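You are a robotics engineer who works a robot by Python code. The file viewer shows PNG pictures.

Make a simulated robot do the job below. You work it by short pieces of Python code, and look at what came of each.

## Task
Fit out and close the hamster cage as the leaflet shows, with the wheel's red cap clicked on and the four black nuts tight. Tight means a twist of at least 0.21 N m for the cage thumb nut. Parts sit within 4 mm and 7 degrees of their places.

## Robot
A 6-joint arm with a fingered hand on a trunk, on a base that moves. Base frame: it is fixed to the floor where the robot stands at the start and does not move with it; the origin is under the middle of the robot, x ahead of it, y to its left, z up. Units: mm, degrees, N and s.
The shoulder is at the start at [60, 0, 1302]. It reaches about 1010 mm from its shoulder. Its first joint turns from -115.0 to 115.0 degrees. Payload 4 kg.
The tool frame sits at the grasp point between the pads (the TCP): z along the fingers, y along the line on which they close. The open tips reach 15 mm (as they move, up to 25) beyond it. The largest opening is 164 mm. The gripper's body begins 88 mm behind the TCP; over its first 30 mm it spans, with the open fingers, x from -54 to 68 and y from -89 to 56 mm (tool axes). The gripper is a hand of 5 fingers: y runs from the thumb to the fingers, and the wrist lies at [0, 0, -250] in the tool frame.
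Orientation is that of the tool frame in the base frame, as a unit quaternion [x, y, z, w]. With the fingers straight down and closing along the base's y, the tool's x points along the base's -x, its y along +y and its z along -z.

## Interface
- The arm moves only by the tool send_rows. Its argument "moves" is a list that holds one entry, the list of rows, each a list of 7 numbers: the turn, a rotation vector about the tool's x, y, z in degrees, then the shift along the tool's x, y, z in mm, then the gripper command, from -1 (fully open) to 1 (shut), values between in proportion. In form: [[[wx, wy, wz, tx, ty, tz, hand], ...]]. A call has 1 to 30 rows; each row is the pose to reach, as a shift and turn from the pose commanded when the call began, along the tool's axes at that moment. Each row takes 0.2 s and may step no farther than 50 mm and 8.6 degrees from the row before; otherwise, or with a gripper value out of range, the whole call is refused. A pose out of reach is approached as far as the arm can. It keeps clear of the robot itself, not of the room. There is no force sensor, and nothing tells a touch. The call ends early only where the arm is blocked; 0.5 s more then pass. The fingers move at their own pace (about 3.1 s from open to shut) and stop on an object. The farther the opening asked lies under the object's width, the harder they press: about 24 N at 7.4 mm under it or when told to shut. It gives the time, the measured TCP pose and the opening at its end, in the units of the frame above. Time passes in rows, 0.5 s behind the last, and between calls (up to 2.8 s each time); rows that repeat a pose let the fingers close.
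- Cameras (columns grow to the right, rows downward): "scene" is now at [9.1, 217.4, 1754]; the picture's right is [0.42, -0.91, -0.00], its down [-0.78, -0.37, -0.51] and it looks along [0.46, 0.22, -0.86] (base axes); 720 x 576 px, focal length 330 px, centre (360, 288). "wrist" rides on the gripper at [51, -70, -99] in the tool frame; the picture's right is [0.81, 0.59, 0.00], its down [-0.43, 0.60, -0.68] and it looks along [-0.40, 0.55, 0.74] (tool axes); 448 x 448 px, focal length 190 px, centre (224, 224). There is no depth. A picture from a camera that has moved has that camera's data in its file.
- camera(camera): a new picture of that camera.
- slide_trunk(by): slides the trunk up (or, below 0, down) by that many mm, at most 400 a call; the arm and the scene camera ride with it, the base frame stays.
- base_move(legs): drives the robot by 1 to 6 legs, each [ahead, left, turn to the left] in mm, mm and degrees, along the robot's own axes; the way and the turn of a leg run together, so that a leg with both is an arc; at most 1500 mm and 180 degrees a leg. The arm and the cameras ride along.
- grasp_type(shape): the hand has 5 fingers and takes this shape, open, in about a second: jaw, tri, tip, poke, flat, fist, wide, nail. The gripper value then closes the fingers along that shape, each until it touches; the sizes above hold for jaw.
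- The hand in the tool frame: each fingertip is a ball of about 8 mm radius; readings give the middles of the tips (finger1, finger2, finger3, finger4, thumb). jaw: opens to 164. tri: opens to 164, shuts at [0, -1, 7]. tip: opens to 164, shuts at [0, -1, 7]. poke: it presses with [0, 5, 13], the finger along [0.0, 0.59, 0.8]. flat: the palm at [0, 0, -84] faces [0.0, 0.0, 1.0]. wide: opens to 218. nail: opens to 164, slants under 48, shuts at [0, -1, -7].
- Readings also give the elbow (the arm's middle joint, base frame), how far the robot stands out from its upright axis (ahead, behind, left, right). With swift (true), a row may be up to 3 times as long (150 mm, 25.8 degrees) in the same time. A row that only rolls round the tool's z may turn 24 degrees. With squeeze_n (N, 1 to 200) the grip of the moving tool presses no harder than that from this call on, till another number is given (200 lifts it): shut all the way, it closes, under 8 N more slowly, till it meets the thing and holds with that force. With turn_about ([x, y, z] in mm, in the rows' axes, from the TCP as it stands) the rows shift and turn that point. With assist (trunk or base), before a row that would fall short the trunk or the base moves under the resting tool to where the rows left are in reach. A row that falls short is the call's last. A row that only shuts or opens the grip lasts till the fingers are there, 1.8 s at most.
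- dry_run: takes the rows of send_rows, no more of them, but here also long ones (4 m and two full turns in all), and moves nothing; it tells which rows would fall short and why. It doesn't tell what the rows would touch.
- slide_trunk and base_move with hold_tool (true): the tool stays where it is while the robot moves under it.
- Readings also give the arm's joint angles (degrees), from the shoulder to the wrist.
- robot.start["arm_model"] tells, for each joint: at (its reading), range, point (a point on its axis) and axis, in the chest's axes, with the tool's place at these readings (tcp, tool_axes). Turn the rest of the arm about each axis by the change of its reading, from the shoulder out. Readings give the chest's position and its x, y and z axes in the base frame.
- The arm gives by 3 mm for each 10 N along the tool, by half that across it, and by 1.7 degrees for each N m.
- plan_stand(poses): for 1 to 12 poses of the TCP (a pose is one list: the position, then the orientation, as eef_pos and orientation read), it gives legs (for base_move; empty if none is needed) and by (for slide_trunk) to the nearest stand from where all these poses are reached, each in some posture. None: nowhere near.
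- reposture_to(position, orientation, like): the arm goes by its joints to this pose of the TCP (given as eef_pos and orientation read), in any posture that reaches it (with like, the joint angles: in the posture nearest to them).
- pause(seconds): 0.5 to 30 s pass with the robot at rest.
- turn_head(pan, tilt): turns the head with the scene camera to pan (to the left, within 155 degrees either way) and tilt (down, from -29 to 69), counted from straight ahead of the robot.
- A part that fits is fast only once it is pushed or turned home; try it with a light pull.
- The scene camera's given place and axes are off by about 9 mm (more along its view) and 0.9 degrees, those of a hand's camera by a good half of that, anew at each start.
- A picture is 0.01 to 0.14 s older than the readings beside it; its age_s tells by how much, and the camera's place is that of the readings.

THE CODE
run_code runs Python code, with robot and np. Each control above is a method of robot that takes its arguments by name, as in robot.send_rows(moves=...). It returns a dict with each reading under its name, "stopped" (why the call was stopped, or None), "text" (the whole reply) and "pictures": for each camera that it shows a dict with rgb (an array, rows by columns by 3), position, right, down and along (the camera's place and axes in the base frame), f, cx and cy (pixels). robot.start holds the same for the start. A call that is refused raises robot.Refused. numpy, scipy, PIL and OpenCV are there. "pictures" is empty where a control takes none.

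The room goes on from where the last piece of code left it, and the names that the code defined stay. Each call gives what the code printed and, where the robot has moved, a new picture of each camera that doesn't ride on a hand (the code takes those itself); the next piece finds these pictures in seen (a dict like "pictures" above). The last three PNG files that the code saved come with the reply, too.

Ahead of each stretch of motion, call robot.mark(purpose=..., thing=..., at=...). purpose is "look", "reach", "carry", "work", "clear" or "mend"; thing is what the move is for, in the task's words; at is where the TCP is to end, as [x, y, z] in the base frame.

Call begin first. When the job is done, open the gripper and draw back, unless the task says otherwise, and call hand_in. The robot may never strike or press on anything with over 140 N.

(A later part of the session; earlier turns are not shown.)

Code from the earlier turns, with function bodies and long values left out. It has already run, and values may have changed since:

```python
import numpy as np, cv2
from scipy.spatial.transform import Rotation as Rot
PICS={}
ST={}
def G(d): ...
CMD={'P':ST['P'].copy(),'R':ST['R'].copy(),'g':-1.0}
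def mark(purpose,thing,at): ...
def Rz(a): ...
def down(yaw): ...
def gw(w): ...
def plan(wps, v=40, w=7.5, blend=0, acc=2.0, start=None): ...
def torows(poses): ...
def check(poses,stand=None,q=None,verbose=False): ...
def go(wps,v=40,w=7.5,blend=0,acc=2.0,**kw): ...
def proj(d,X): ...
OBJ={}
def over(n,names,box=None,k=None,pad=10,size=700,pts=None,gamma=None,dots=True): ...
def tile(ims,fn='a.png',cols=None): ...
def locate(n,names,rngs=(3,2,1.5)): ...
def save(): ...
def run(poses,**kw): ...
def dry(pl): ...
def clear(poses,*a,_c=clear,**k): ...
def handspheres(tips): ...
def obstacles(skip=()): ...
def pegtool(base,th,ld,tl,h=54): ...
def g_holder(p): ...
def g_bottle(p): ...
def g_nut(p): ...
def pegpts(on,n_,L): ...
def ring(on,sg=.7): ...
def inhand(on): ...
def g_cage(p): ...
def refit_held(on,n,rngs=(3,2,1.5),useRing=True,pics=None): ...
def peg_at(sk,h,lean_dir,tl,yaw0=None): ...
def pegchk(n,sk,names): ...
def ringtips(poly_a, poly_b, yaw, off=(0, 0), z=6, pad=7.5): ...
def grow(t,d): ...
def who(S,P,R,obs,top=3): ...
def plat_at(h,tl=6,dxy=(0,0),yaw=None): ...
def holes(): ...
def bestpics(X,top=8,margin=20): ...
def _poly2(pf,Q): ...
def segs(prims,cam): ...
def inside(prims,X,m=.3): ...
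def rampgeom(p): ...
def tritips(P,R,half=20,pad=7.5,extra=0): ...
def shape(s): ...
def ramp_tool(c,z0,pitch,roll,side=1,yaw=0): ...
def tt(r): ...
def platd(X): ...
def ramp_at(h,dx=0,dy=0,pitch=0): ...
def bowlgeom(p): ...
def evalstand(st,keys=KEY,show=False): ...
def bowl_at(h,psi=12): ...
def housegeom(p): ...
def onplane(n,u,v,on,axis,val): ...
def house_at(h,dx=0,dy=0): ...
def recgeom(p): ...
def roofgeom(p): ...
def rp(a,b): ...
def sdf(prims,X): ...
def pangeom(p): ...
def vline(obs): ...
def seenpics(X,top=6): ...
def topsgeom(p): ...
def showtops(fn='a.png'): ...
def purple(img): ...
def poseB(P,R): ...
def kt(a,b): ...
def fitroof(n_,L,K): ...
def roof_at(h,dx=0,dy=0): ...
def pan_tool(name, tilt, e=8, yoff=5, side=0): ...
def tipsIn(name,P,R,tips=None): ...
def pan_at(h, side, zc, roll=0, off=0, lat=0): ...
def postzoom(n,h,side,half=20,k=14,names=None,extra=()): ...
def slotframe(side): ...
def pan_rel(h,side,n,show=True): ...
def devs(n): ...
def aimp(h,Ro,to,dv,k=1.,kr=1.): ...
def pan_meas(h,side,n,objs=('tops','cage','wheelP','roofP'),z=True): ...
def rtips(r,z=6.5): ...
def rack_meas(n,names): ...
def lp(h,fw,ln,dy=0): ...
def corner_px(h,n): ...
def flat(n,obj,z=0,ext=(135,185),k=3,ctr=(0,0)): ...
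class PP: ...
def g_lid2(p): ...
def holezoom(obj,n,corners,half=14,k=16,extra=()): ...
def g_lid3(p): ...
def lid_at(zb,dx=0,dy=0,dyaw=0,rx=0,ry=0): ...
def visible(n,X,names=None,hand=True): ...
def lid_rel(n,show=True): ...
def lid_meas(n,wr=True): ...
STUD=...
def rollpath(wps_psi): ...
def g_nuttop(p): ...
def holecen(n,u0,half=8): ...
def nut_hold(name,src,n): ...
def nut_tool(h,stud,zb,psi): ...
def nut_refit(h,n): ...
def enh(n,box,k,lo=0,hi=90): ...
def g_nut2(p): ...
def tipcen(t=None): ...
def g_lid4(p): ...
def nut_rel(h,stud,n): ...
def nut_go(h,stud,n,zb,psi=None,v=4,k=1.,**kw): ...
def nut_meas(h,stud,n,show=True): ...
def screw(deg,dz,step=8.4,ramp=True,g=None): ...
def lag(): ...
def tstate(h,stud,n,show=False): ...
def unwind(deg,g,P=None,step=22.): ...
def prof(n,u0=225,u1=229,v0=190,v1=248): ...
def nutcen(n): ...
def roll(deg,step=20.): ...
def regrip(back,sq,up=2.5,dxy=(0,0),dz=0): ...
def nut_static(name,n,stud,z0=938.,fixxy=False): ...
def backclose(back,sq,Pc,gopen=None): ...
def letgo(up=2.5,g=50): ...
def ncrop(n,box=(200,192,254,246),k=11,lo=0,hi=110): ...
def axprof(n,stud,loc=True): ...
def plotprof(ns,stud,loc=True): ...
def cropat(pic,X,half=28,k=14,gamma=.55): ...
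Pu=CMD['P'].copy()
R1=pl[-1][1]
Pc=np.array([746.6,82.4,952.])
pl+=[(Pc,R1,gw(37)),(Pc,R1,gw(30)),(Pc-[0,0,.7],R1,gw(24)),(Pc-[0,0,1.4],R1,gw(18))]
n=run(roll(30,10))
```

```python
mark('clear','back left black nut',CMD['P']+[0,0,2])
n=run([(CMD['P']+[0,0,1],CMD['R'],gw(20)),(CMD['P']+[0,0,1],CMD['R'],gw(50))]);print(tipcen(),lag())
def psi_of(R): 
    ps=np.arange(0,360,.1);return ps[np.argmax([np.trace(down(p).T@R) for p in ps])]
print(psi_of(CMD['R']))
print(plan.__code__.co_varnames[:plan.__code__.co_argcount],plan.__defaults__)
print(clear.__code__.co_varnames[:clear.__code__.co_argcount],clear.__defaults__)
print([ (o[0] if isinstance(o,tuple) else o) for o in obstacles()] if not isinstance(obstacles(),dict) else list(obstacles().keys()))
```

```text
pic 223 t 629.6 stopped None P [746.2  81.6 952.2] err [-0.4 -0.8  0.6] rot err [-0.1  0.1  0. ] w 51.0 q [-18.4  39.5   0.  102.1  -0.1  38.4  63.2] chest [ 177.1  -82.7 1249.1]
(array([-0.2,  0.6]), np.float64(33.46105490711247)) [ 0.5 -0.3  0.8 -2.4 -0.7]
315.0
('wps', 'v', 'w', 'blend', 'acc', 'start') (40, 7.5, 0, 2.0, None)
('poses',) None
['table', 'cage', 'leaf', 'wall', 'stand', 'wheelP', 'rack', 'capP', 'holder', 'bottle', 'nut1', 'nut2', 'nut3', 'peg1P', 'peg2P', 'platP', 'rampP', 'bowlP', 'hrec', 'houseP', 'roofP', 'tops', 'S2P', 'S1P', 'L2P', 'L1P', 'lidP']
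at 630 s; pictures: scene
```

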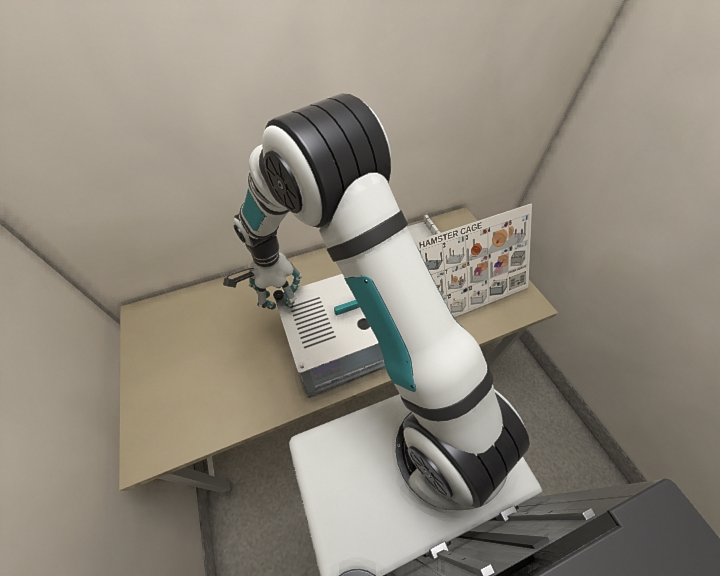

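```python
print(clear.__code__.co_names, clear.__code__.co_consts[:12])
N1=np.array([848.9,-32.7])
wps=rollpath([(np.array([746.6,82.4,980.]),330,gw(50)),(np.array([800,30,985.]),60,gw(48)),(np.array([851,-25,960.]),130,gw(46)),(np.r_[N1+[1,0],880],180,gw(44)),(np.r_[N1,790],180,gw(44))])
pl=plan(wps,v=36,w=8.2,blend=25)
print(len(pl));check(pl);dry(pl)
print(clear(pl,None,rtips(31),('nut1',)))
```

```text
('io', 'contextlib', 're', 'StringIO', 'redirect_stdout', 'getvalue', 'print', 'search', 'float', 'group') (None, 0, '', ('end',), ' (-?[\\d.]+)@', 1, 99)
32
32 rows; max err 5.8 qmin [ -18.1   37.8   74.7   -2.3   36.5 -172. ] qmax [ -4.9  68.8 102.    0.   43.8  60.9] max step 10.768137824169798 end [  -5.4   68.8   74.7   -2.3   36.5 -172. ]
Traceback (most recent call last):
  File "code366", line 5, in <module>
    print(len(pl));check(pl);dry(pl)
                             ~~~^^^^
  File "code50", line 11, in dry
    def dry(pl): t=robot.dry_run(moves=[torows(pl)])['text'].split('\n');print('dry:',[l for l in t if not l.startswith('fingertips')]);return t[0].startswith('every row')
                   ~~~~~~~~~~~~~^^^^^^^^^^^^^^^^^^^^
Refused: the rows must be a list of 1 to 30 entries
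at 630 s; pictures: none, as the robot has not moved
```

```python
wps=rollpath([(np.array([746.6,82.4,980.]),330,gw(50)),(np.array([800,30,985.]),60,gw(48)),(np.array([851,-25,960.]),130,gw(46)),(np.r_[N1+[1,0],880],168,gw(44)),(np.r_[N1,790],168,gw(44))])
pl=plan(wps,v=38,w=8.3,blend=25)
print(len(pl));check(pl);dry(pl[:30])
print(clear(pl,None,rtips(31),('nut1',)))
```

```text
31
31 rows; max err 0.0 qmin [ -18.1   37.8   74.6   -0.    36.7 -163.3] qmax [ -4.8  68.8 102.    0.   43.8  61. ] max step 9.407884543433838 end [  -4.8   68.8   74.6   -0.    36.7 -163.3]
dry: ['would fall short: row 24, 25, 26, 27, 28, 29, 30 (row 24: joint 6 at its end (1 is at the shoulder); short by 1.0 mm and 56.0 degrees; another posture of the arm reaches the last pose; with assist the robot looks for a place from which the rows are in reach)']
clear: lidP/f1 3.6@15, lidP/f3 4.0@0, lidP/f4 4.0@0, lidP/th 7.7@0, L1P/f3 12.4@0, lidP/f2 15.2@0, S2P/f4 16.1@0, lidP/k2 16.7@24.5, cage/f4 17.0@0, L1P/f1 17.5@15, cage/th 17.6@0, cage/f3 17.8@0, tops/f1 17.8@7.5, S2P/th 20.4@0
3.6
at 630 s; pictures: scene
```

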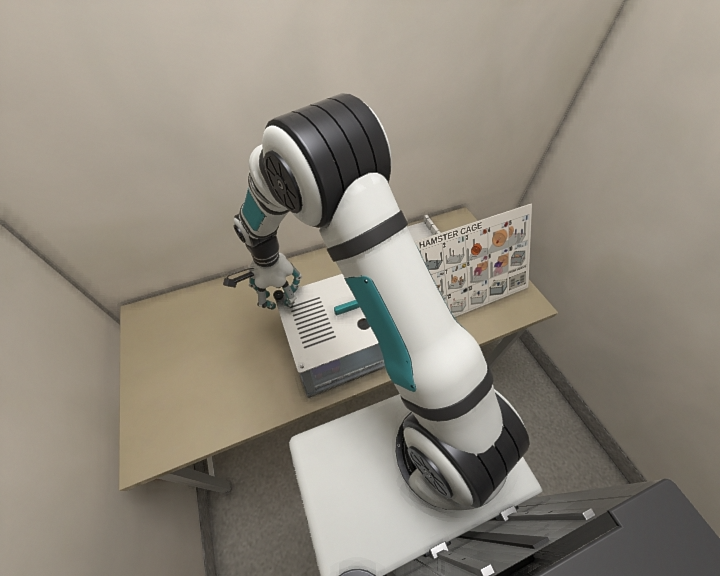

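```python
rw=np.array(torows(pl))
for i,(p,r) in enumerate(zip(pl,rw)): print(i+1,p[0].round(0),round(psi_of(p[1])),r[:3].round(0))
print(who(handspheres(rtips(31)),pl[14][0],pl[14][1],obstacles(),4))
```

```text
1 [747.  82. 955.] 317 [ 0.  0. -2.]
2 [747.  82. 966.] 323 [ 0.  0. -8.]
3 [749.  80. 973.] 331 [  0.   0. -16.]
4 [754.  75. 975.] 339 [  0.   0. -24.]
5 [758.  71. 976.] 347 [  0.   0. -32.]
6 [763.  67. 977.] 355 [  0.   0. -40.]
7 [767.  62. 978.] 3 [  0.   0. -48.]
8 [772.  57. 979.] 11 [  0.   0. -56.]
9 [777.  52. 978.] 19 [  0.   0. -64.]
10 [782.  47. 977.] 27 [  0.   0. -72.]
11 [788.  41. 976.] 35 [  0.   0. -80.]
12 [793.  35. 974.] 43 [  0.   0. -88.]
13 [797.  31. 969.] 51 [ -0.  -0. -96.]
14 [801.  26. 962.] 59 [  -0.   -0. -104.]
15 [804.  22. 951.] 68 [  -0.   -0. -113.]
16 [807.  19. 945.] 76 [  -0.   -0. -122.]
17 [812.  14. 945.] 84 [  -0.   -0. -129.]
18 [816.  10. 943.] 91 [  -0.   -0. -136.]
19 [821.   5. 941.] 99 [  -0.   -0. -144.]
20 [826.  -1. 939.] 106 [  -0.   -0. -151.]
21 [830.  -6. 935.] 114 [  -0.   -0. -159.]
22 [835. -11. 930.] 122 [  -0.   -0. -167.]
23 [840. -16. 924.] 129 [  -0.   -0. -174.]
24 [844. -21. 916.] 137 [  0.   0. 178.]
25 [847. -26. 908.] 145 [  0.   0. 170.]
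26 [850. -29. 895.] 152 [  0.   0. 163.]
27 [850. -31. 877.] 159 [  0.   0. 156.]
28 [850. -32. 856.] 165 [  0.   0. 150.]
29 [849. -33. 826.] 168 [  0.   0. 147.]
30 [849. -33. 799.] 168 [  0.   0. 147.]
31 [849. -33. 790.] 168 [  0.   0. 147.]
[(('lidP', 0), 4.4), (('L1P', 0), 18.3), (('lidP', 4), 23.1), (('lidP', 1), 28.0)]
at 630 s; pictures: none, as the robot has not moved
```

```python
def glide(pts,dpsi=0,g=None,v=34,blend=25,wmax=8.3,a=0.,b=1.,psi0=None,nmin=0):
    "smooth position path; heading turns by dpsi between the fractions a and b of the rows"
    R0=CMD['R'].copy();g0=CMD['g'];g1=g0 if g is None else g
    while True:
        pl=plan([(np.array(p[:3],float),R0,g1)+tuple(p[3:]) for p in pts],v=v,blend=blend)
        n=len(pl);i0=int(round(a*n));i1=int(round(b*n));k=i1-i0
        if (k-1)*wmax>=abs(dpsi) and n>=nmin: break
        v*=.97
    wt=np.zeros(n);wt[i0:i1]=1
    if k>2: wt[i0]=wt[i1-1]=.5
    s=np.cumsum(wt)/max(wt.sum(),1e-9)
    return [(p[0],Rz(dpsi*x)@R0,g0+(g1-g0)*min(1,(i+1)/(.7*n))) for i,(p,x) in enumerate(zip(pl,s))]
pl=glide([(746.6,82.4,988),(850,-20,988),(849.5,-32.7,900),(848.9,-32.7,790)],155,gw(44),a=.08,b=.9,blend=20)
for i,p in enumerate(pl): print(i+1,p[0].round(0),round(psi_of(p[1])))
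check(pl);dry(pl[:30]);print(clear(pl[2:],None,rtips(31),('nut1',)))
```

```text
1 [747.  82. 956.] 315
2 [747.  82. 968.] 315
3 [753.  76. 977.] 319
4 [763.  66. 980.] 327
5 [774.  55. 982.] 335
6 [786.  43. 982.] 344
7 [796.  33. 980.] 352
8 [803.  25. 973.] 360
9 [808.  19. 964.] 8
10 [812.  14. 953.] 16
11 [815.  10. 940.] 24
12 [818.   6. 927.] 32
13 [824.  -0. 926.] 41
14 [832.  -9. 921.] 49
15 [839. -17. 914.] 57
16 [845. -24. 904.] 65
17 [849. -28. 892.] 73
18 [849. -31. 876.] 81
19 [849. -32. 859.] 90
20 [849. -33. 842.] 98
21 [849. -33. 824.] 106
22 [849. -33. 807.] 110
23 [849. -33. 794.] 110
24 [849. -33. 790.] 110
24 rows; max err 0.0 qmin [ -18.1   37.5   74.6   -0.    36.7 -105.3] qmax [ -4.8  68.8 102.1   0.   44.6  63. ] max step 9.60710095600059 end [  -4.8   68.8   74.6   -0.    36.7 -105.3]
dry: ['every row is in reach']
clear: lidP/th 6.7@9, lidP/f1 10.8@9, lidP/k1 14.8@13.5, tops/th 19.7@1, L1P/th 20.2@9, lidP/kth 20.8@9, lidP/cam 23.4@16.5, L1P/f1 24.2@9
6.7
at 630 s; pictures: scene
```

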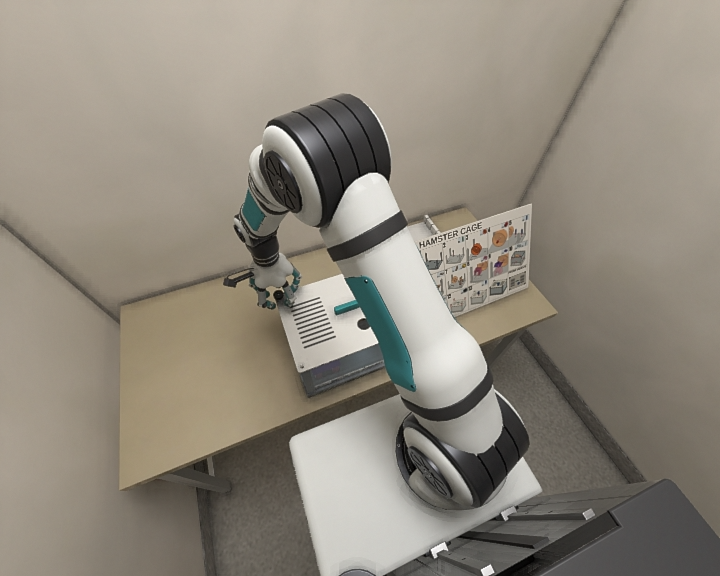

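```python
glide.__defaults__=(0,None,34,2,8.3,0.,1.,None,0)
pl=glide([(746.6,82.4,988),(850,-20,988),(848.9,-32.7,900),(848.9,-32.7,790)],155,gw(44),a=.08,b=.92,blend=2.5)
print([tuple(p[0].round(0)) for p in pl] and np.array([p[0] for p in pl]).round(0).tolist())
check(pl);ok=dry(pl[:30]);c=clear(pl[2:],None,rtips(31),('nut1',))
if ok and c>12 and len(pl)<=30:
    mark('reach','second black nut',pl[-1][0]);n=run(pl)
    locate(n,['cage'],rngs=(2,1.5,1.2))
    tile([over('w%d'%n,['nut1'],(160,130,290,260),7,gamma=.6)],'a.png')
```

```text
[[747.0, 82.0, 956.0], [747.0, 82.0, 968.0], [753.0, 76.0, 977.0], [762.0, 67.0, 982.0], [771.0, 58.0, 986.0], [782.0, 47.0, 988.0], [794.0, 35.0, 988.0], [807.0, 23.0, 988.0], [819.0, 11.0, 988.0], [829.0, 0.0, 985.0], [838.0, -9.0, 980.0], [844.0, -16.0, 971.0], [848.0, -22.0, 959.0], [849.0, -26.0, 945.0], [849.0, -28.0, 928.0], [849.0, -30.0, 911.0], [849.0, -31.0, 894.0], [849.0, -32.0, 876.0], [849.0, -33.0, 859.0], [849.0, -33.0, 842.0], [849.0, -33.0, 824.0], [849.0, -33.0, 807.0], [849.0, -33.0, 794.0], [849.0, -33.0, 790.0]]
24 rows; max err 0.0 qmin [ -18.1   37.5   74.6   -0.    36.7 -105.3] qmax [ -4.8  68.8 102.1   0.   48.3  63. ] max step 9.636391597008299 end [  -4.8   68.8   74.6   -0.    36.7 -105.3]
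dry: ['every row is in reach']
clear: lidP/k1 16.5@14, lidP/f1 17.5@14, tops/th 21.7@1, lidP/cam 23.1@16.5
pic 224 t 634.8 stopped None P [848.7 -34.1 789.6] err [-0.2 -1.4 -0.4] rot err [-0.3  0.4 -0.3] w 44.4 q [  -5.1   68.3    0.    75.2   -0.3   36.6 -104.6] chest [ 178.4  -83.6 1249.8]
w224 dp [0.1 0.  0.  0.  0.  0. ] sd [0.3 0.6 0.5] {'cage': (50, 0.33)} tool [848.8 -34.1 789.6]
a.png [(910, 910)]
at 635 s; pictures: scene, a.png
```

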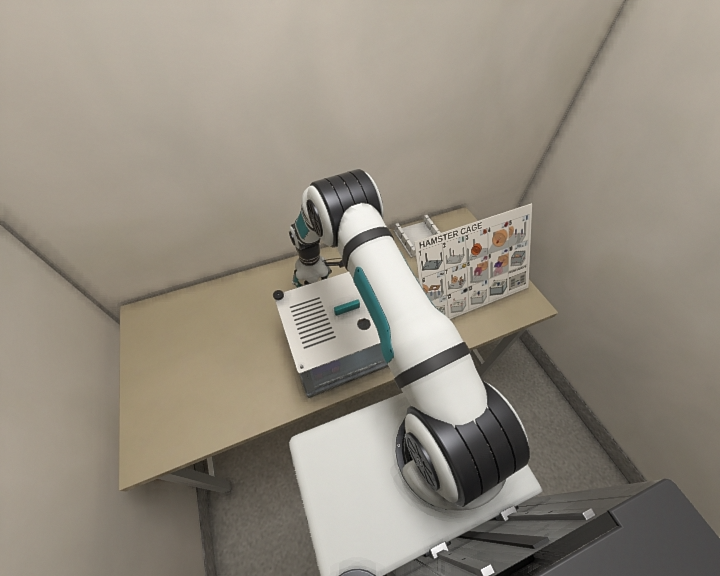

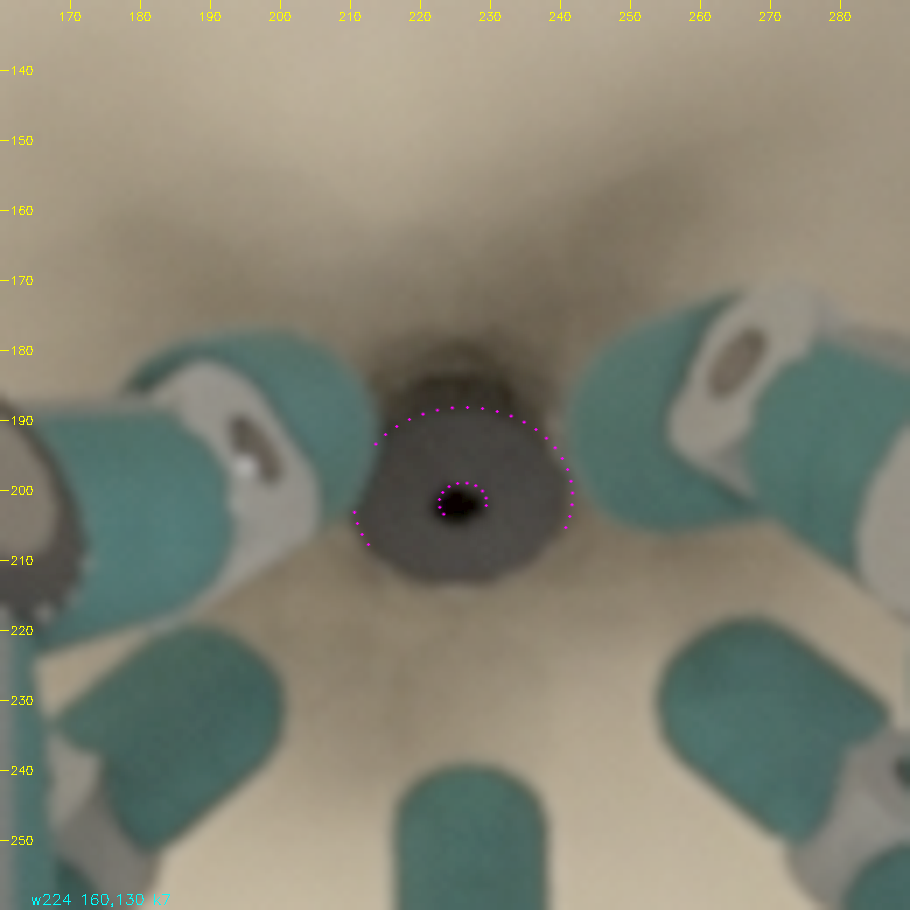

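```python
print(PICS['w189']['cmdP'],PICS['w189']['Peef'],PICS['w190']['Peef'],PICS['w190']['tips'][:,2])
Pg=np.array([848.9,-31.9,754.4])
mark('reach','second black nut',Pg)
pl=plan([(Pg+[0,0,8],None,gw(41)),(Pg,None,gw(40),.5)],v=12,acc=1.5)
n=run(pl);print(tipcen(),ST['tips'][:,2])
tile([over('w%d'%n,['nut1'],(160,160,290,290),7,gamma=.6)],'a.png')
```

```text
[859.4  31.5 754.1] [859.3  29.7 754.9] [859.4  29.7 754.8] [5.3 3.2 4.  5.  5.2]
pic 225 t 636.5 stopped None P [848.5 -31.8 755.9] err [-0.4  0.1  1.5] rot err [-0.2  0.1 -0.3] w 41.2 q [  -5.3   72.9    0.    71.9   -0.2   35.2 -104.5] chest [ 177.9  -83.6 1249.9]
(array([ 0.1, -0.3]), np.float64(28.074160780914774)) [6.4 7.4 7.2 6.6 6. ]
a.png [(910, 910)]
at 636 s; pictures: scene, a.png
```

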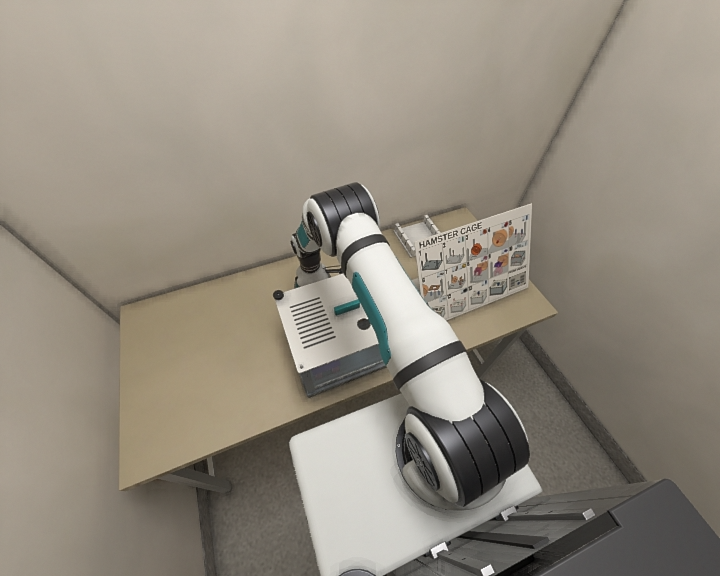

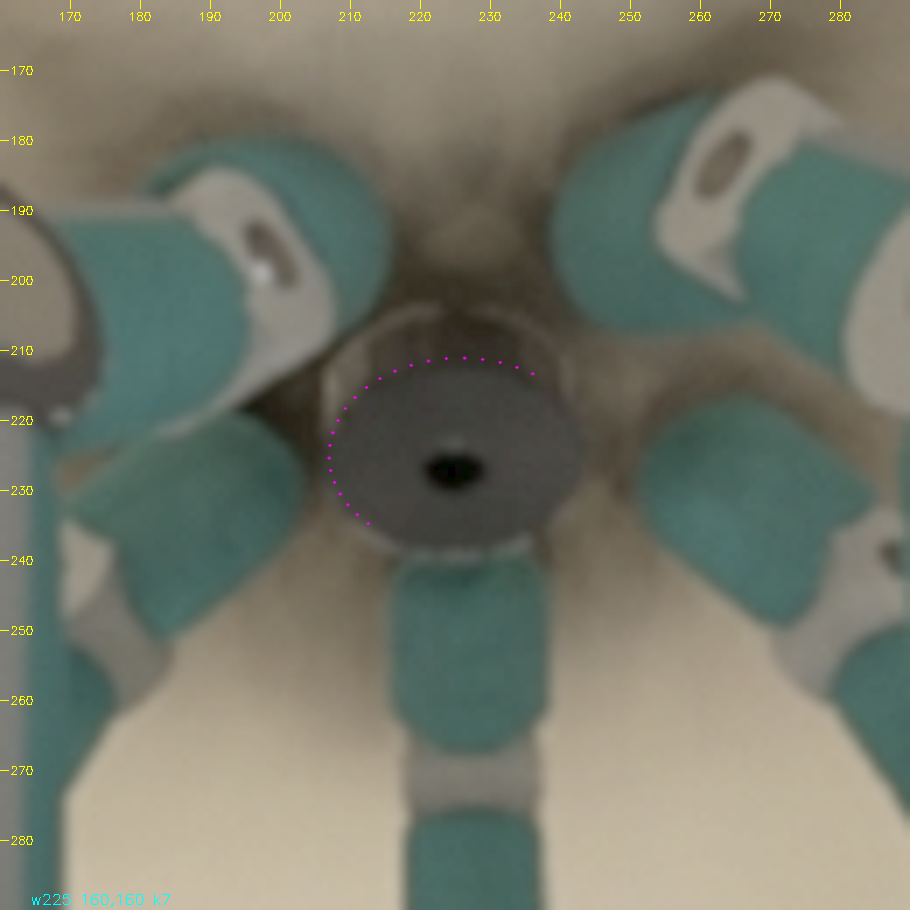

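```python
P1=CMD['P']-[0,0,.8];R0=CMD['R']
n=run([(P1,R0,gw(35)),(P1,R0,gw(27)),(P1,R0,gw(18))],squeeze_n=5);print(tipcen(),ST['tips'][:,2])
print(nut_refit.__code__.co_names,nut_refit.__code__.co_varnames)
nut_hold('hn1','nut1',n)
tile([over('w%d'%n,['hn1'],(160,160,290,290),7,gamma=.6)],'a.png')
```

```text
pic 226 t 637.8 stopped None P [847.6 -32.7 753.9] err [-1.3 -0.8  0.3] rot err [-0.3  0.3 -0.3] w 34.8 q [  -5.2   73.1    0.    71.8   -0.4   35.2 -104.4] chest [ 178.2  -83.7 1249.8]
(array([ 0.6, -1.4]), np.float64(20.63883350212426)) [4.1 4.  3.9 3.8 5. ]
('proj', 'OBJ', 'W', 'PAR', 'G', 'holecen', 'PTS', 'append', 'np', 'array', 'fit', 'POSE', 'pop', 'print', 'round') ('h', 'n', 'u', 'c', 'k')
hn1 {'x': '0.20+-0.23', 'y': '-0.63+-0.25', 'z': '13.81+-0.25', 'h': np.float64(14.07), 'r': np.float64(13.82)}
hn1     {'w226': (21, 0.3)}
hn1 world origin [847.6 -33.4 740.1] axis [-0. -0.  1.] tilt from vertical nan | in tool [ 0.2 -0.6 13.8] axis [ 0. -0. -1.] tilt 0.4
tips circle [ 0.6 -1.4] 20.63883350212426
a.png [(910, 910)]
at 638 s; pictures: scene, a.png
```

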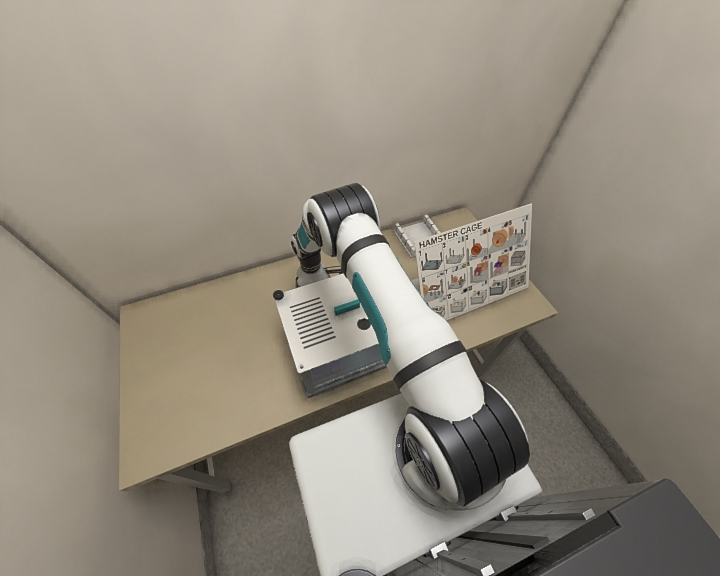

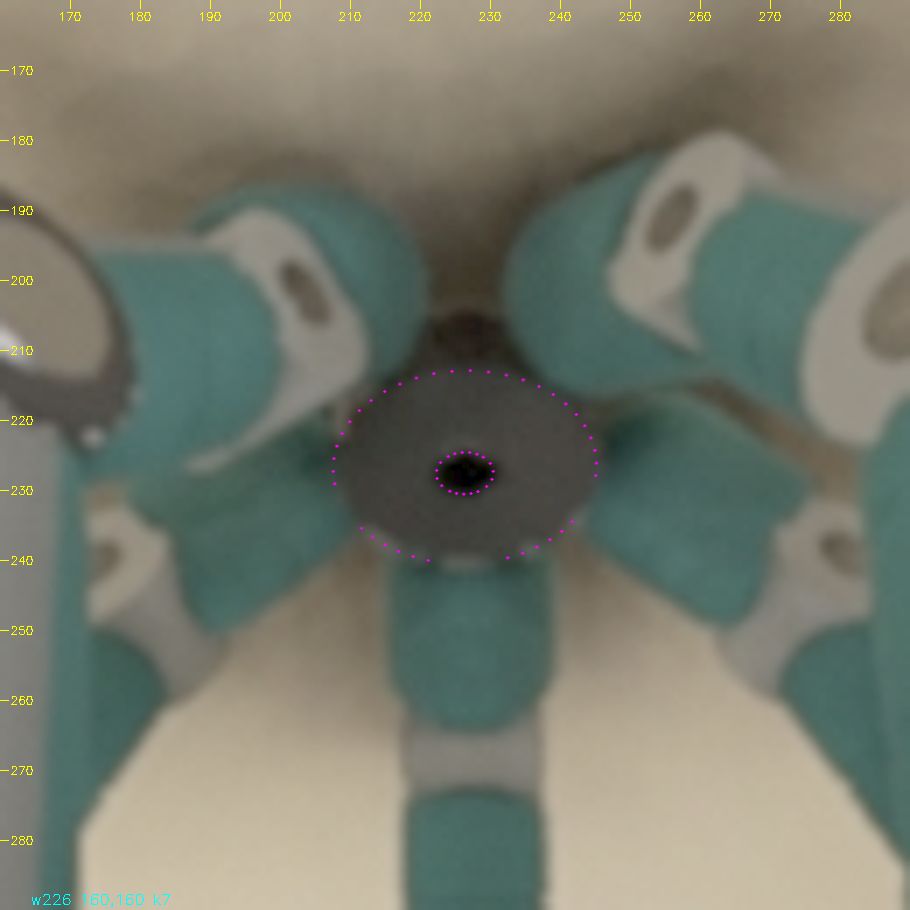

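```python
def psi_for(stud,j7=-167,z=969):
    P=np.r_[STUD[stud][:2],z]
    import io,contextlib
    ps=185.
    for it in range(3):
        f=io.StringIO()
        pl=glide([CMD['P']+[0,0,240],P+[0,0,20],P],((ps-psi_of(CMD['R']))+90)%360-90)
        with contextlib.redirect_stdout(f): r=check(pl)
        q=np.array(f.getvalue().split('end [')[1].split(']')[0].split(),float)
        if q[-1]<-171.5: ps-=20;continue
        ps+=q[-1]-j7
        if abs(q[-1]-j7)<.5:break
    return ps,q
ps,q=psi_for('FL');print(ps,q)
Ph,Rh=nut_tool('hn1','FL',956,ps)
P0=CMD['P'].copy()
pl=glide([tuple(P0+[0,0,24])+(.3,),(P0[0],P0[1],990),(Ph[0],Ph[1],990),tuple(Ph)+(.5,)],ps-psi_of(CMD['R']),None,v=34,blend=1.8,a=.2,b=.85)
print(np.array([p[0] for p in pl]).round(0).tolist())
check(pl);ok=dry(pl[:30]);c=clear(pl[3:],None,ST['tips'],('nut1',))
```

```text
195.9 [ -29.    17.6  139.2    0.    23.3 -167. ]
[[849.0, -32.0, 756.0], [849.0, -32.0, 763.0], [849.0, -32.0, 781.0], [849.0, -32.0, 804.0], [849.0, -32.0, 832.0], [849.0, -32.0, 864.0], [849.0, -32.0, 898.0], [849.0, -32.0, 931.0], [842.0, -30.0, 958.0], [829.0, -25.0, 977.0], [807.0, -17.0, 987.0], [778.0, -7.0, 990.0], [746.0, 4.0, 990.0], [715.0, 15.0, 990.0], [683.0, 27.0, 990.0], [652.0, 38.0, 990.0], [620.0, 49.0, 990.0], [589.0, 60.0, 990.0], [563.0, 69.0, 987.0], [538.0, 78.0, 983.0], [533.0, 80.0, 974.0], [533.0, 80.0, 970.0]]
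22 rows; max err 0.0 qmin [ -29.1   15.4   71.3   -0.    23.4 -170.8] qmax [  -5.    73.5  139.3    0.    46.7 -105.1] max step 6.2321060181154735 end [ -29.1   17.4  139.3    0.    23.4 -167. ]
dry: ['every row is in reach']
clear: tops/f3 18.9@18, tops/f2 19.0@18, tops/f4 19.2@18, tops/th 19.3@18, tops/f1 19.7@18, lidP/th 20.0@18, lidP/f1 20.9@18, lidP/f2 21.1@18, lidP/f3 22.4@18, lidP/f4 22.9@18
at 638 s; pictures: scene
```

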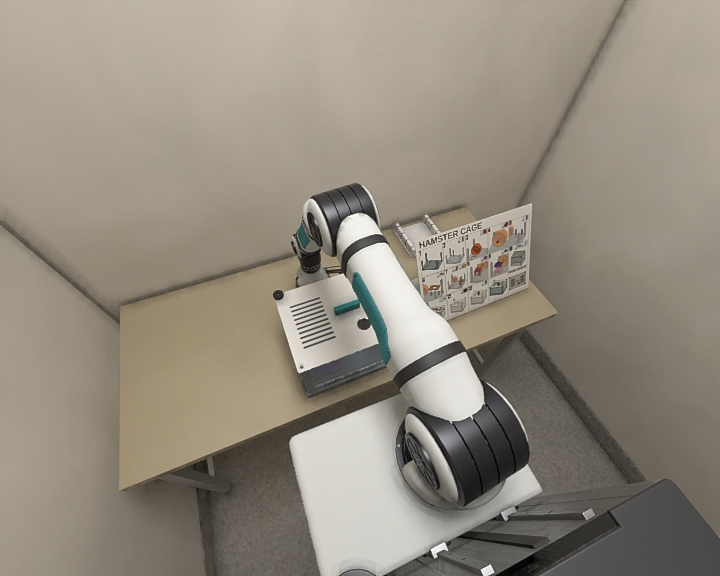

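```python
pl=glide([tuple(P0+[0,0,24])+(.25,),(P0[0],P0[1],990),(Ph[0],Ph[1],990),tuple(Ph)+(.5,)],ps-psi_of(CMD['R']),None,v=32,blend=1.8,a=.2,b=.97)
check(pl);assert dry(pl[:30]) and len(pl)<=30
mark('carry','second black nut',Ph);n=run(pl)
r=nut_meas('hn1','FL',n,False)
tile([over('w%d'%n,['hn1','lidP'],(150,130,300,280),6,gamma=.6)],'a.png')
```

```text
24 rows; max err 0.0 qmin [ -29.1   15.4   71.2   -0.    23.4 -167. ] qmax [  -5.    73.6  139.3    0.    47.  -105.1] max step 5.9460187892708944 end [ -29.1   17.4  139.3    0.    23.4 -167. ]
dry: ['every row is in reach']
pic 227 t 642.8 stopped None P [532.8  80.2 970.5] err [0.1 0.5 0.7] rot err [-0.1 -0.2 -0.1] w 35.5 q [ -29.3   16.9    0.   139.4   -0.1   23.4 -166.6] chest [ 176.9  -84.4 1249.9]
hole px [226.2 227.4] in tool [np.float64(0.24), np.float64(-0.85), np.float64(13.87)]
w227 dp [ 0.9  0.2 -0.7  0.   0.   0. ] sd [0.1 0.1 0.1] {'lidP': (430, 0.38)} tool [533.7  80.4 969.7]
tips (array([ 0.6, -1.7]), np.float64(20.583986189838114)) z 4.2 w 35.5
nut bottom - stud top [1.3 0.7 8. ] z 955.8
a.png [(900, 900)]
at 643 s; pictures: scene, a.png
```

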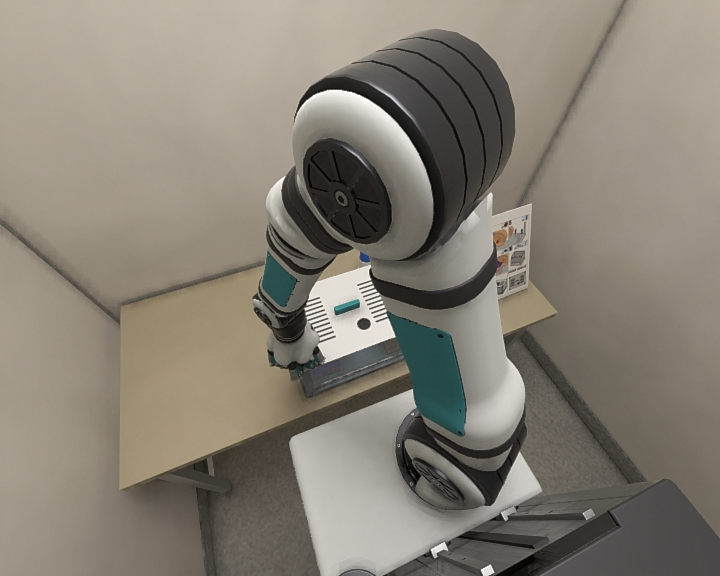

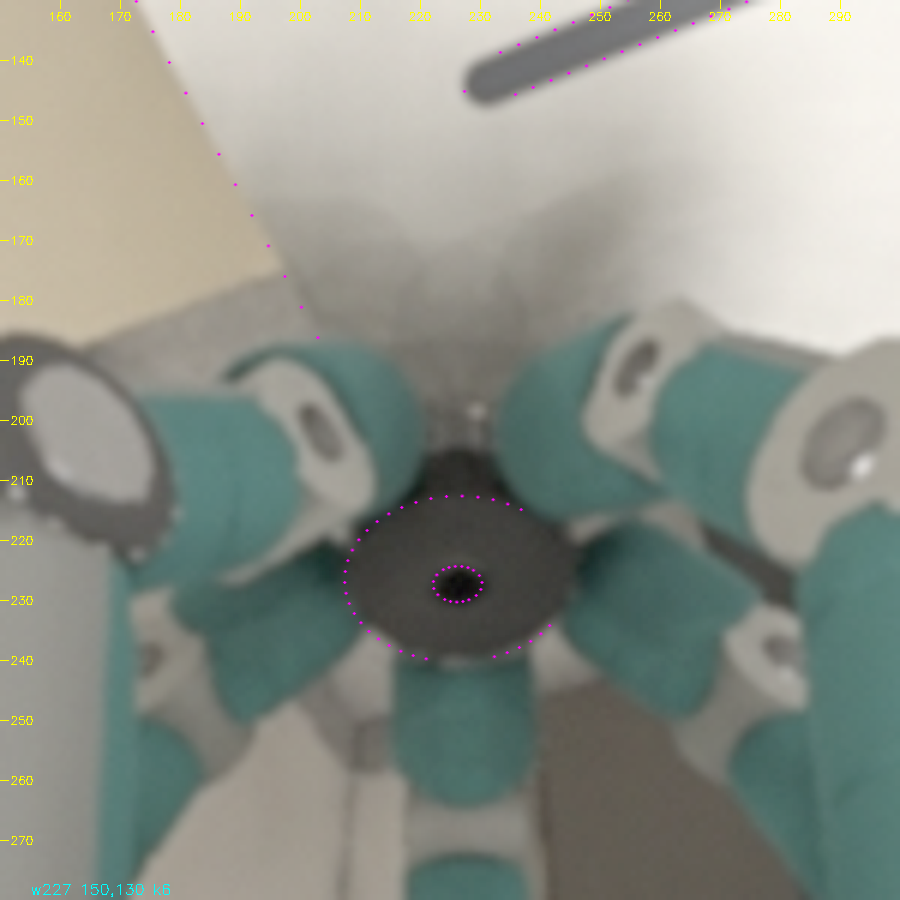

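```python
S=STUD['FL']
print([np.array(proj(G('w%d'%n),np.array([[S[0],S[1],z]]))).ravel().round(1) for z in (936.9,942,947.9)])
n=nut_go('hn1','FL',n,949.3)
r=nut_meas('hn1','FL',n,False)
tile([over('w%d'%(n-1),[],(207,180,247,220),20,gamma=.8,dots=False),over('w%d'%n,['hn1'],(187,170,267,250),10,gamma=.6)],'a.png',2)
```

```text
[array([226.9, 202.2]), array([227. , 205.7]), array([227.1, 210. ])]
shift [-1.3 -0.7 -6.5]
pic 228 t 643.7 stopped None P [530.7  79.1 963.9] err [-0.6  0.   0.7] rot err [-0.  -0.1  0. ] w 35.5 q [ -29.3   17.9    0.   139.6    0.    22.3 -166.6] chest [ 176.9  -84.4 1249.9]
hole px [226.3 227.2] in tool [np.float64(0.33), np.float64(-0.92), np.float64(13.86)]
w228 dp [ 1.   0.2 -0.7 -0.   0.  -0.1] sd [0.1 0.1 0.1] {'lidP': (399, 0.39)} tool [531.7  79.3 963.2]
tips (array([ 0.6, -1.7]), np.float64(20.583986189838114)) z 4.2 w 35.5
nut bottom - stud top [-0.6 -0.5  1.5] z 949.3
a.png [(800, 800), (800, 800)]
at 644 s; pictures: scene, a.png
```

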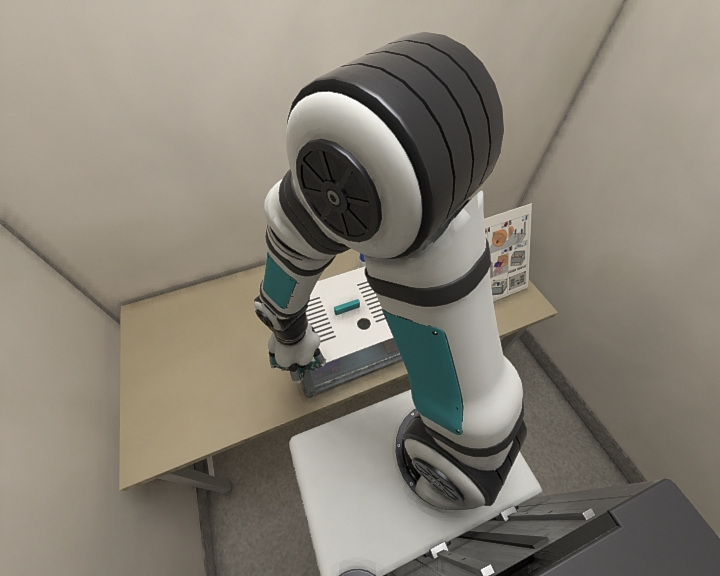

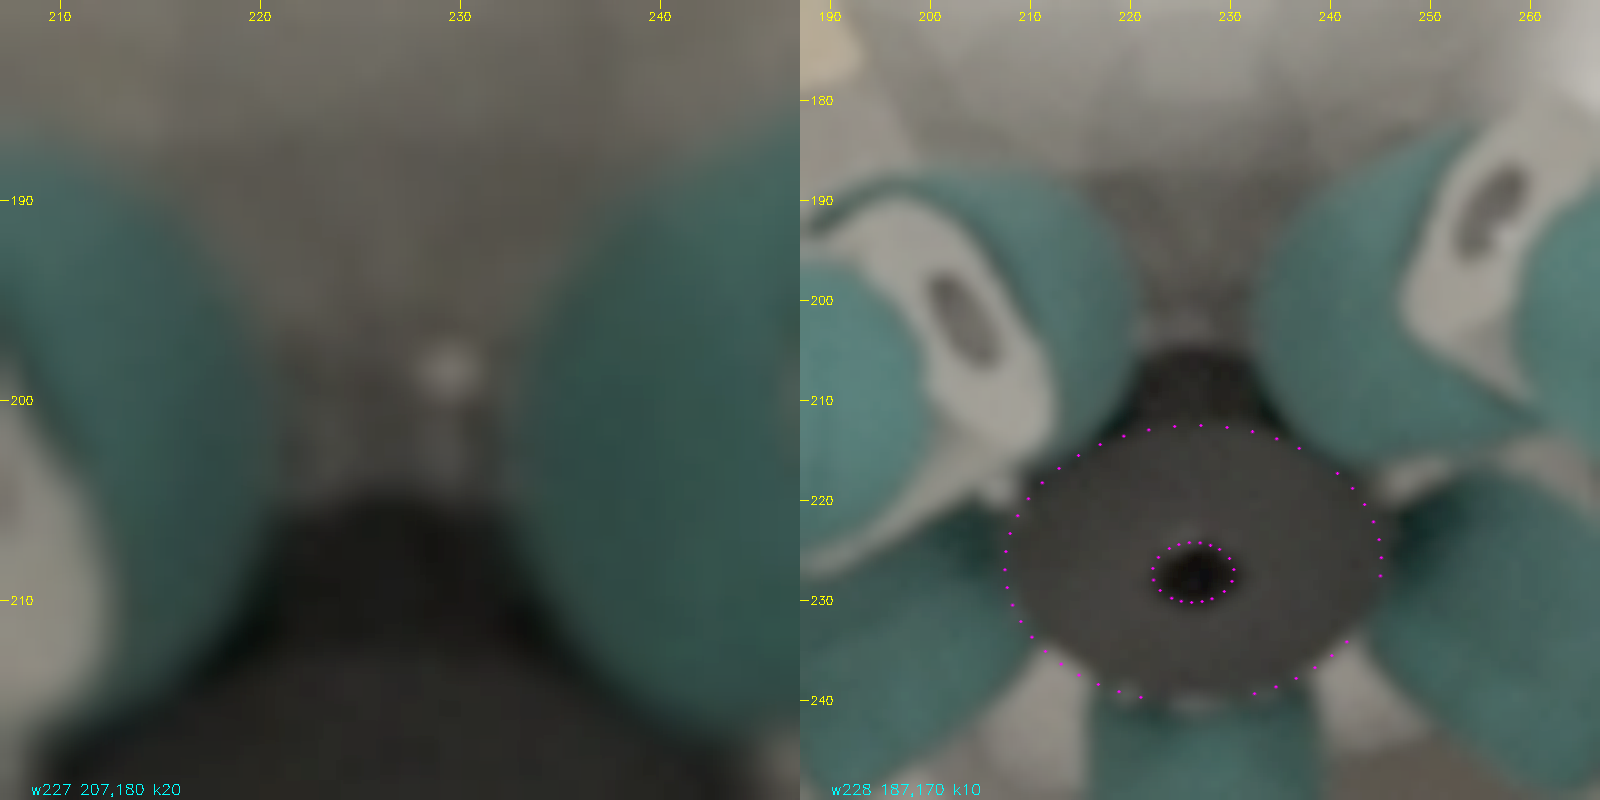

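```python
def nut_down(h,stud,n,zb=940.2,k=.8,v=3):
    X=OBJ[h].W([0,0,0],G('w%d'%n));d=np.array([STUD[stud][0],STUD[stud][1],zb])-X;d[:2]*=k
    Pc=CMD['P']+d;print('shift',d)
    return go([(CMD['P']+[d[0],d[1],-1],None,None),(Pc,None,None)],v=v,acc=1)
n=nut_down('hn1','FL',n)
r=nut_meas('hn1','FL',n,False);print(ST['tips'].round(1))
tile([over('w%d'%n,['hn1'],(187,180,267,260),10,gamma=.6)],'a.png')
```

```text
shift [ 0.4  0.4 -9.1]
pic 229 t 645.2 stopped None P [531.7  80.3 954.3] err [-0.1  0.8  0.2] rot err [-0.1 -0.3 -0. ] w 35.2 q [ -29.4   19.7    0.   139.3    0.    20.8 -166.6] chest [ 176.6  -84.3 1249.9]
hole px [226.2 228.1] in tool [np.float64(-0.27), np.float64(-0.25), np.float64(13.85)]
w229 dp [ 0.3  0.4 -0.9 -0.   0.  -0. ] sd [0.  0.1 0.1] {'lidP': (390, 0.38)} tool [532.   80.7 953.5]
tips (array([ 0.4, -1.3]), np.float64(20.81612937692287)) z 4.2 w 35.2
nut bottom - stud top [-1.1  1.2 -8.3] z 939.6
[[ 20.4  -7.4   4.1]
 [ 11.7  15.9   4. ]
 [-10.8  16.6   3.6]
 [-19.6  -6.5   4.1]
 [ -0.3 -22.1   5. ]]
a.png [(800, 800)]
at 645 s; pictures: scene, a.png
```

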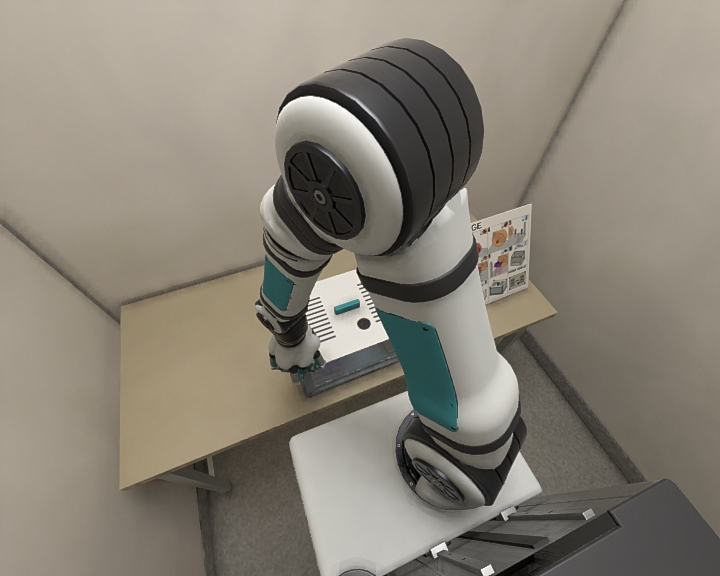

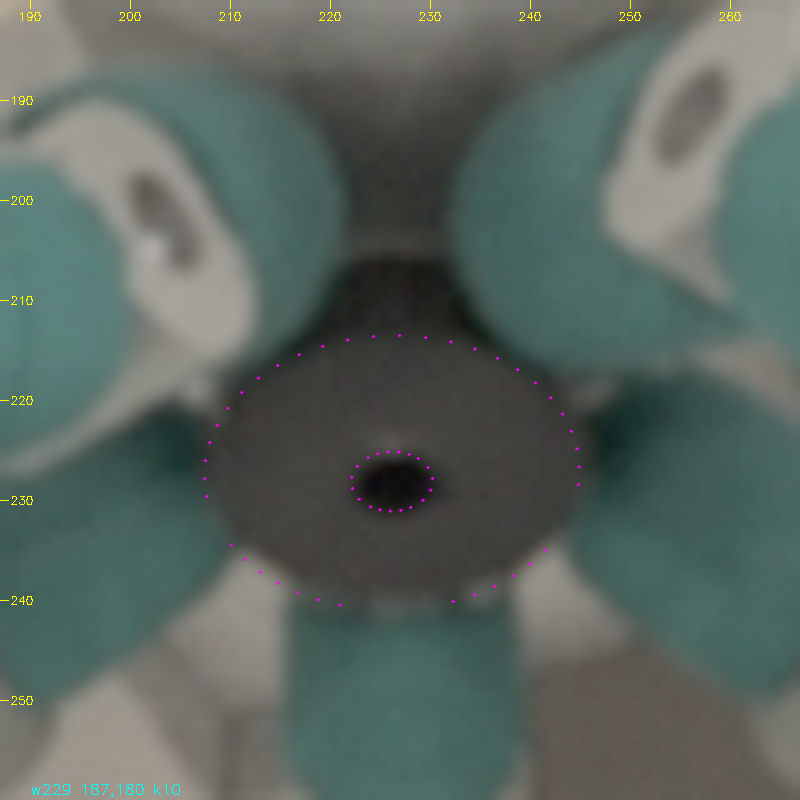

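```python
def yawerr(): return np.degrees(Rot.from_matrix(ST['R']@CMD['R'].T).as_rotvec())[2]
def brief(): print('   yaw %.2f lag'%yawerr(),lag().round(0),'r %.1f tz %.1f w %.1f J7 %.1f'%(tipcen()[1],ST['tips'][:,2].mean(),ST['w'],ST['q'][6]))
mark('work','second black nut',CMD['P']+[0,0,-1.5])
pl=screw(50,-1.2);CM=dict(CMD)
P1,R1=pl[-1][0],pl[-1][1]
rest=333-50;k=int(np.ceil(rest/19));wt=np.r_[.6,np.ones(k-1),.4];s=np.cumsum(wt)/wt.sum()
pl=[(p[0],p[1],p[2]) for p in pl]+[(P1,Rz(-rest*x)@R1,CMD['g']) for x in s]
print(len(pl));n=run(pl,squeeze_n=8);brief();r=nut_meas('hn1','FL',n,False)
tile([over('w%d'%n,[],(187,180,267,260),10,gamma=.6,dots=False)],'a.png')
```

```text
23
pic 230 t 650.2 stopped None P [530.7  80.  953.3] err [-1.1  0.5  0.4] rot err [-0.3 -0.  -0.2] w 34.0 q [-29.6  19.9   0.  139.1  -0.5  21.1 167.2] chest [ 177.   -84.6 1249.9]
   yaw -0.21 lag [-2. -4. -1.  2. -1.] r 19.9 tz 4.5 w 34.0 J7 167.2
hole px [226.3 227.7] in tool [np.float64(0.14), np.float64(-0.59), np.float64(13.8)]
w230 dp [ 1.5  0.9 -0.4  0.2 -0.   0.1] sd [0.1 0.1 0.1] {'lidP': (441, 0.35), 'cage': (80, 0.46)} tool [532.2  80.9 952.9]
tips (array([ 1.2, -1.8]), np.float64(19.94850336138973)) z 4.5 w 34.0
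nut bottom - stud top [-0.6  1.4 -8.8] z 939.1
a.png [(800, 800)]
at 650 s; pictures: scene, a.png
```

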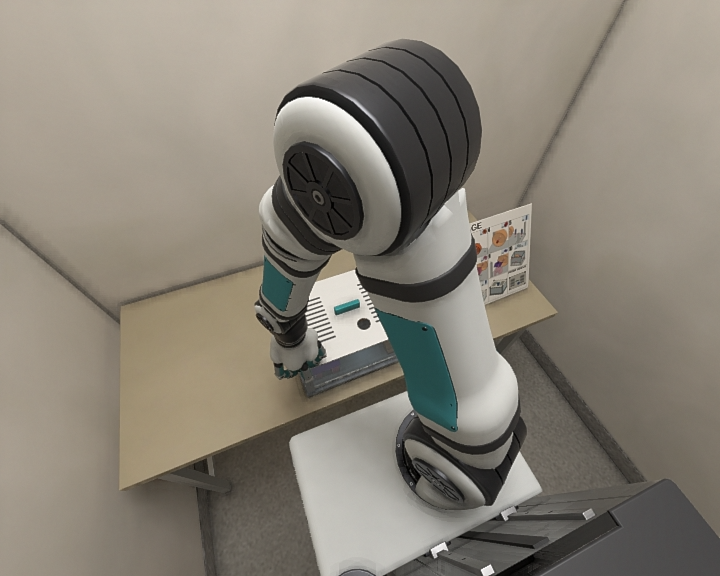

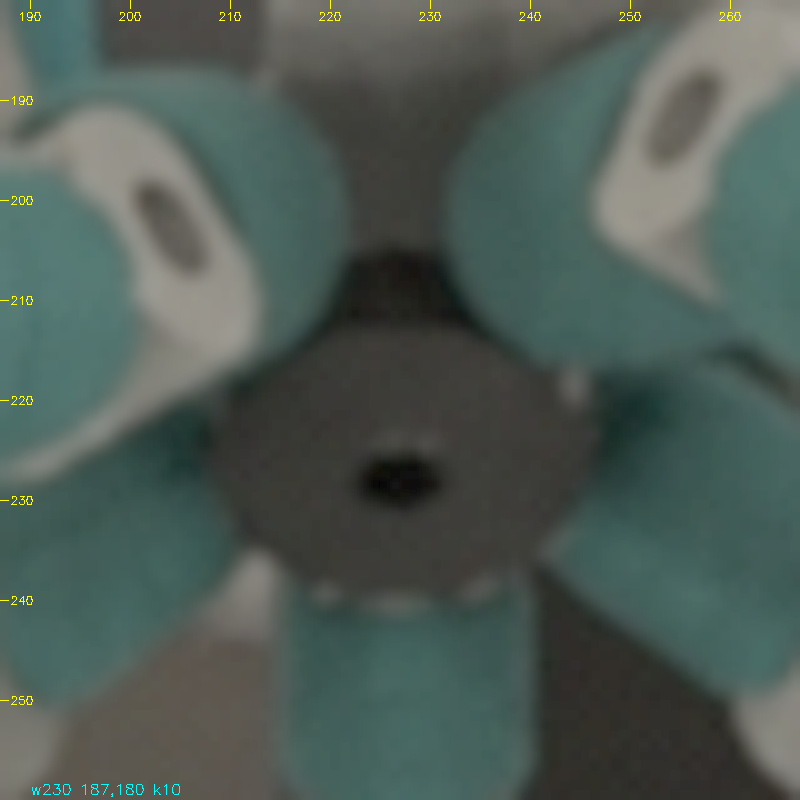

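```python
def nut_h(n,stud):
    zz,p=axprof(n,stud)
    m=(zz>944)&(zz<960);i=np.argmin(np.where(m,p,1e9));top=np.median(p[(zz>zz[i]+5)&(zz<zz[i]+9)]);half=(top+p[i])/2
    j=i+np.argmax(p[i:]>half);far=np.interp(half,p[j-1:j+1],zz[j-1:j+1])
    print('   hole dip %.1f far edge %.1f (seated BL: 952.0)'%(zz[i],far));return far
def release(stud,up):
    P0=CMD['P']+[0,0,up];R0=CMD['R'].copy()
    n=run(([(P0,R0,gw(24))] if up else [])+[(P0,R0,gw(48))])
    assert tipcen()[1]>28,'not open %s'%(tipcen(),)
    nut_h(n,stud);return n
def reclose(stud,Pc,sq,j7=-167.):
    Pu=CMD['P'].copy();back=ST['q'][6]-j7
    pl=unwind(back,CMD['g'],step=23.5);R1=pl[-1][1]
    pl[-1]=(Pu*.5+Pc*.5,R1,gw(44))
    if np.degrees(Rot.from_matrix(pl[-1][1]@pl[-2][1].T).magnitude())>8.4: pl[-1]=(Pu,R1,CMD['g']);pl.append((Pu*.5+Pc*.5,R1,gw(43)))
    pl+=[(Pc,R1,gw(37)),(Pc,R1,gw(30)),(Pc,R1,gw(24)),(Pc,R1,gw(18))]
    n=run(pl,squeeze_n=sq);brief();return n
def stroke(deg,step=21):
    n=run(roll(deg,step));brief();return n
n=release('FL',.8)
Pc=np.array([532.2,79.2,952.6]);n=reclose('FL',Pc,9)
assert 18<tipcen()[1]<21.5
n=stroke(167.5-ST['q'][6]);r=nut_meas('hn1','FL',n,False)
tile([over('w%d'%k,[],(187,180,267,260),7,gamma=.6,dots=False) for k in (n-2,n-1,n)],'a.png',3)
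```

```text
pic 231 t 652.0 stopped None P [531.   80.4 953.6] err [-0.8  0.9 -0.1] rot err [-0.4  0.  -0. ] w 47.2 q [-29.6  19.9   0.  139.   -0.5  21.2 167. ] chest [ 176.9  -84.4 1249.9]
w231 dp [ 0.8 -0.1 -0.6  0.   0.  -0.1] sd [0.1 0.1 0.1] {'lidP': (439, 0.28), 'cage': (80, 0.13)} tool [531.9  80.2 953.1]
   hole dip 953.0 far edge 956.5 (seated BL: 952.0)
pic 232 t 658.5 stopped None P [531.3  80.1 952.3] err [-0.9  0.9 -0.3] rot err [-0.2  0.2 -0.1] w 30.6 q [ -29.2   20.     0.   139.1    0.4   21.  -168.2] chest [ 176.9  -84.4 1249.9]
   yaw -0.14 lag [ 1. -1.  1.  0.  0.] r 19.7 tz 5.2 w 30.6 J7 -168.2
pic 233 t 662.5 stopped None P [531.8  78.4 952. ] err [-0.4 -0.8 -0.6] rot err [-0.4  0.1 -0.2] w 31.1 q [-29.3  20.2   0.  138.9  -0.3  21.1 168.3] chest [ 176.9  -84.4 1249.8]
   yaw -0.17 lag [ 1. -1.  1. -0.  1.] r 19.7 tz 4.8 w 31.1 J7 168.3
hole px [225.5 228.6] in tool [np.float64(-0.93), np.float64(-0.22), np.float64(13.84)]
w233 dp [ 0.7  1.  -0.4 -0.   0.  -0. ] sd [0.1 0.1 0.1] {'lidP': (485, 0.32)} tool [532.5  79.3 951.7]
tips (array([-0.3, -0.9]), np.float64(19.73770313355097)) z 4.8 w 31.1
nut bottom - stud top [ -1.3   0.3 -10. ] z 937.8
a.png [(560, 560), (560, 560), (560, 560)]
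at 663 s; pictures: scene, a.png
```

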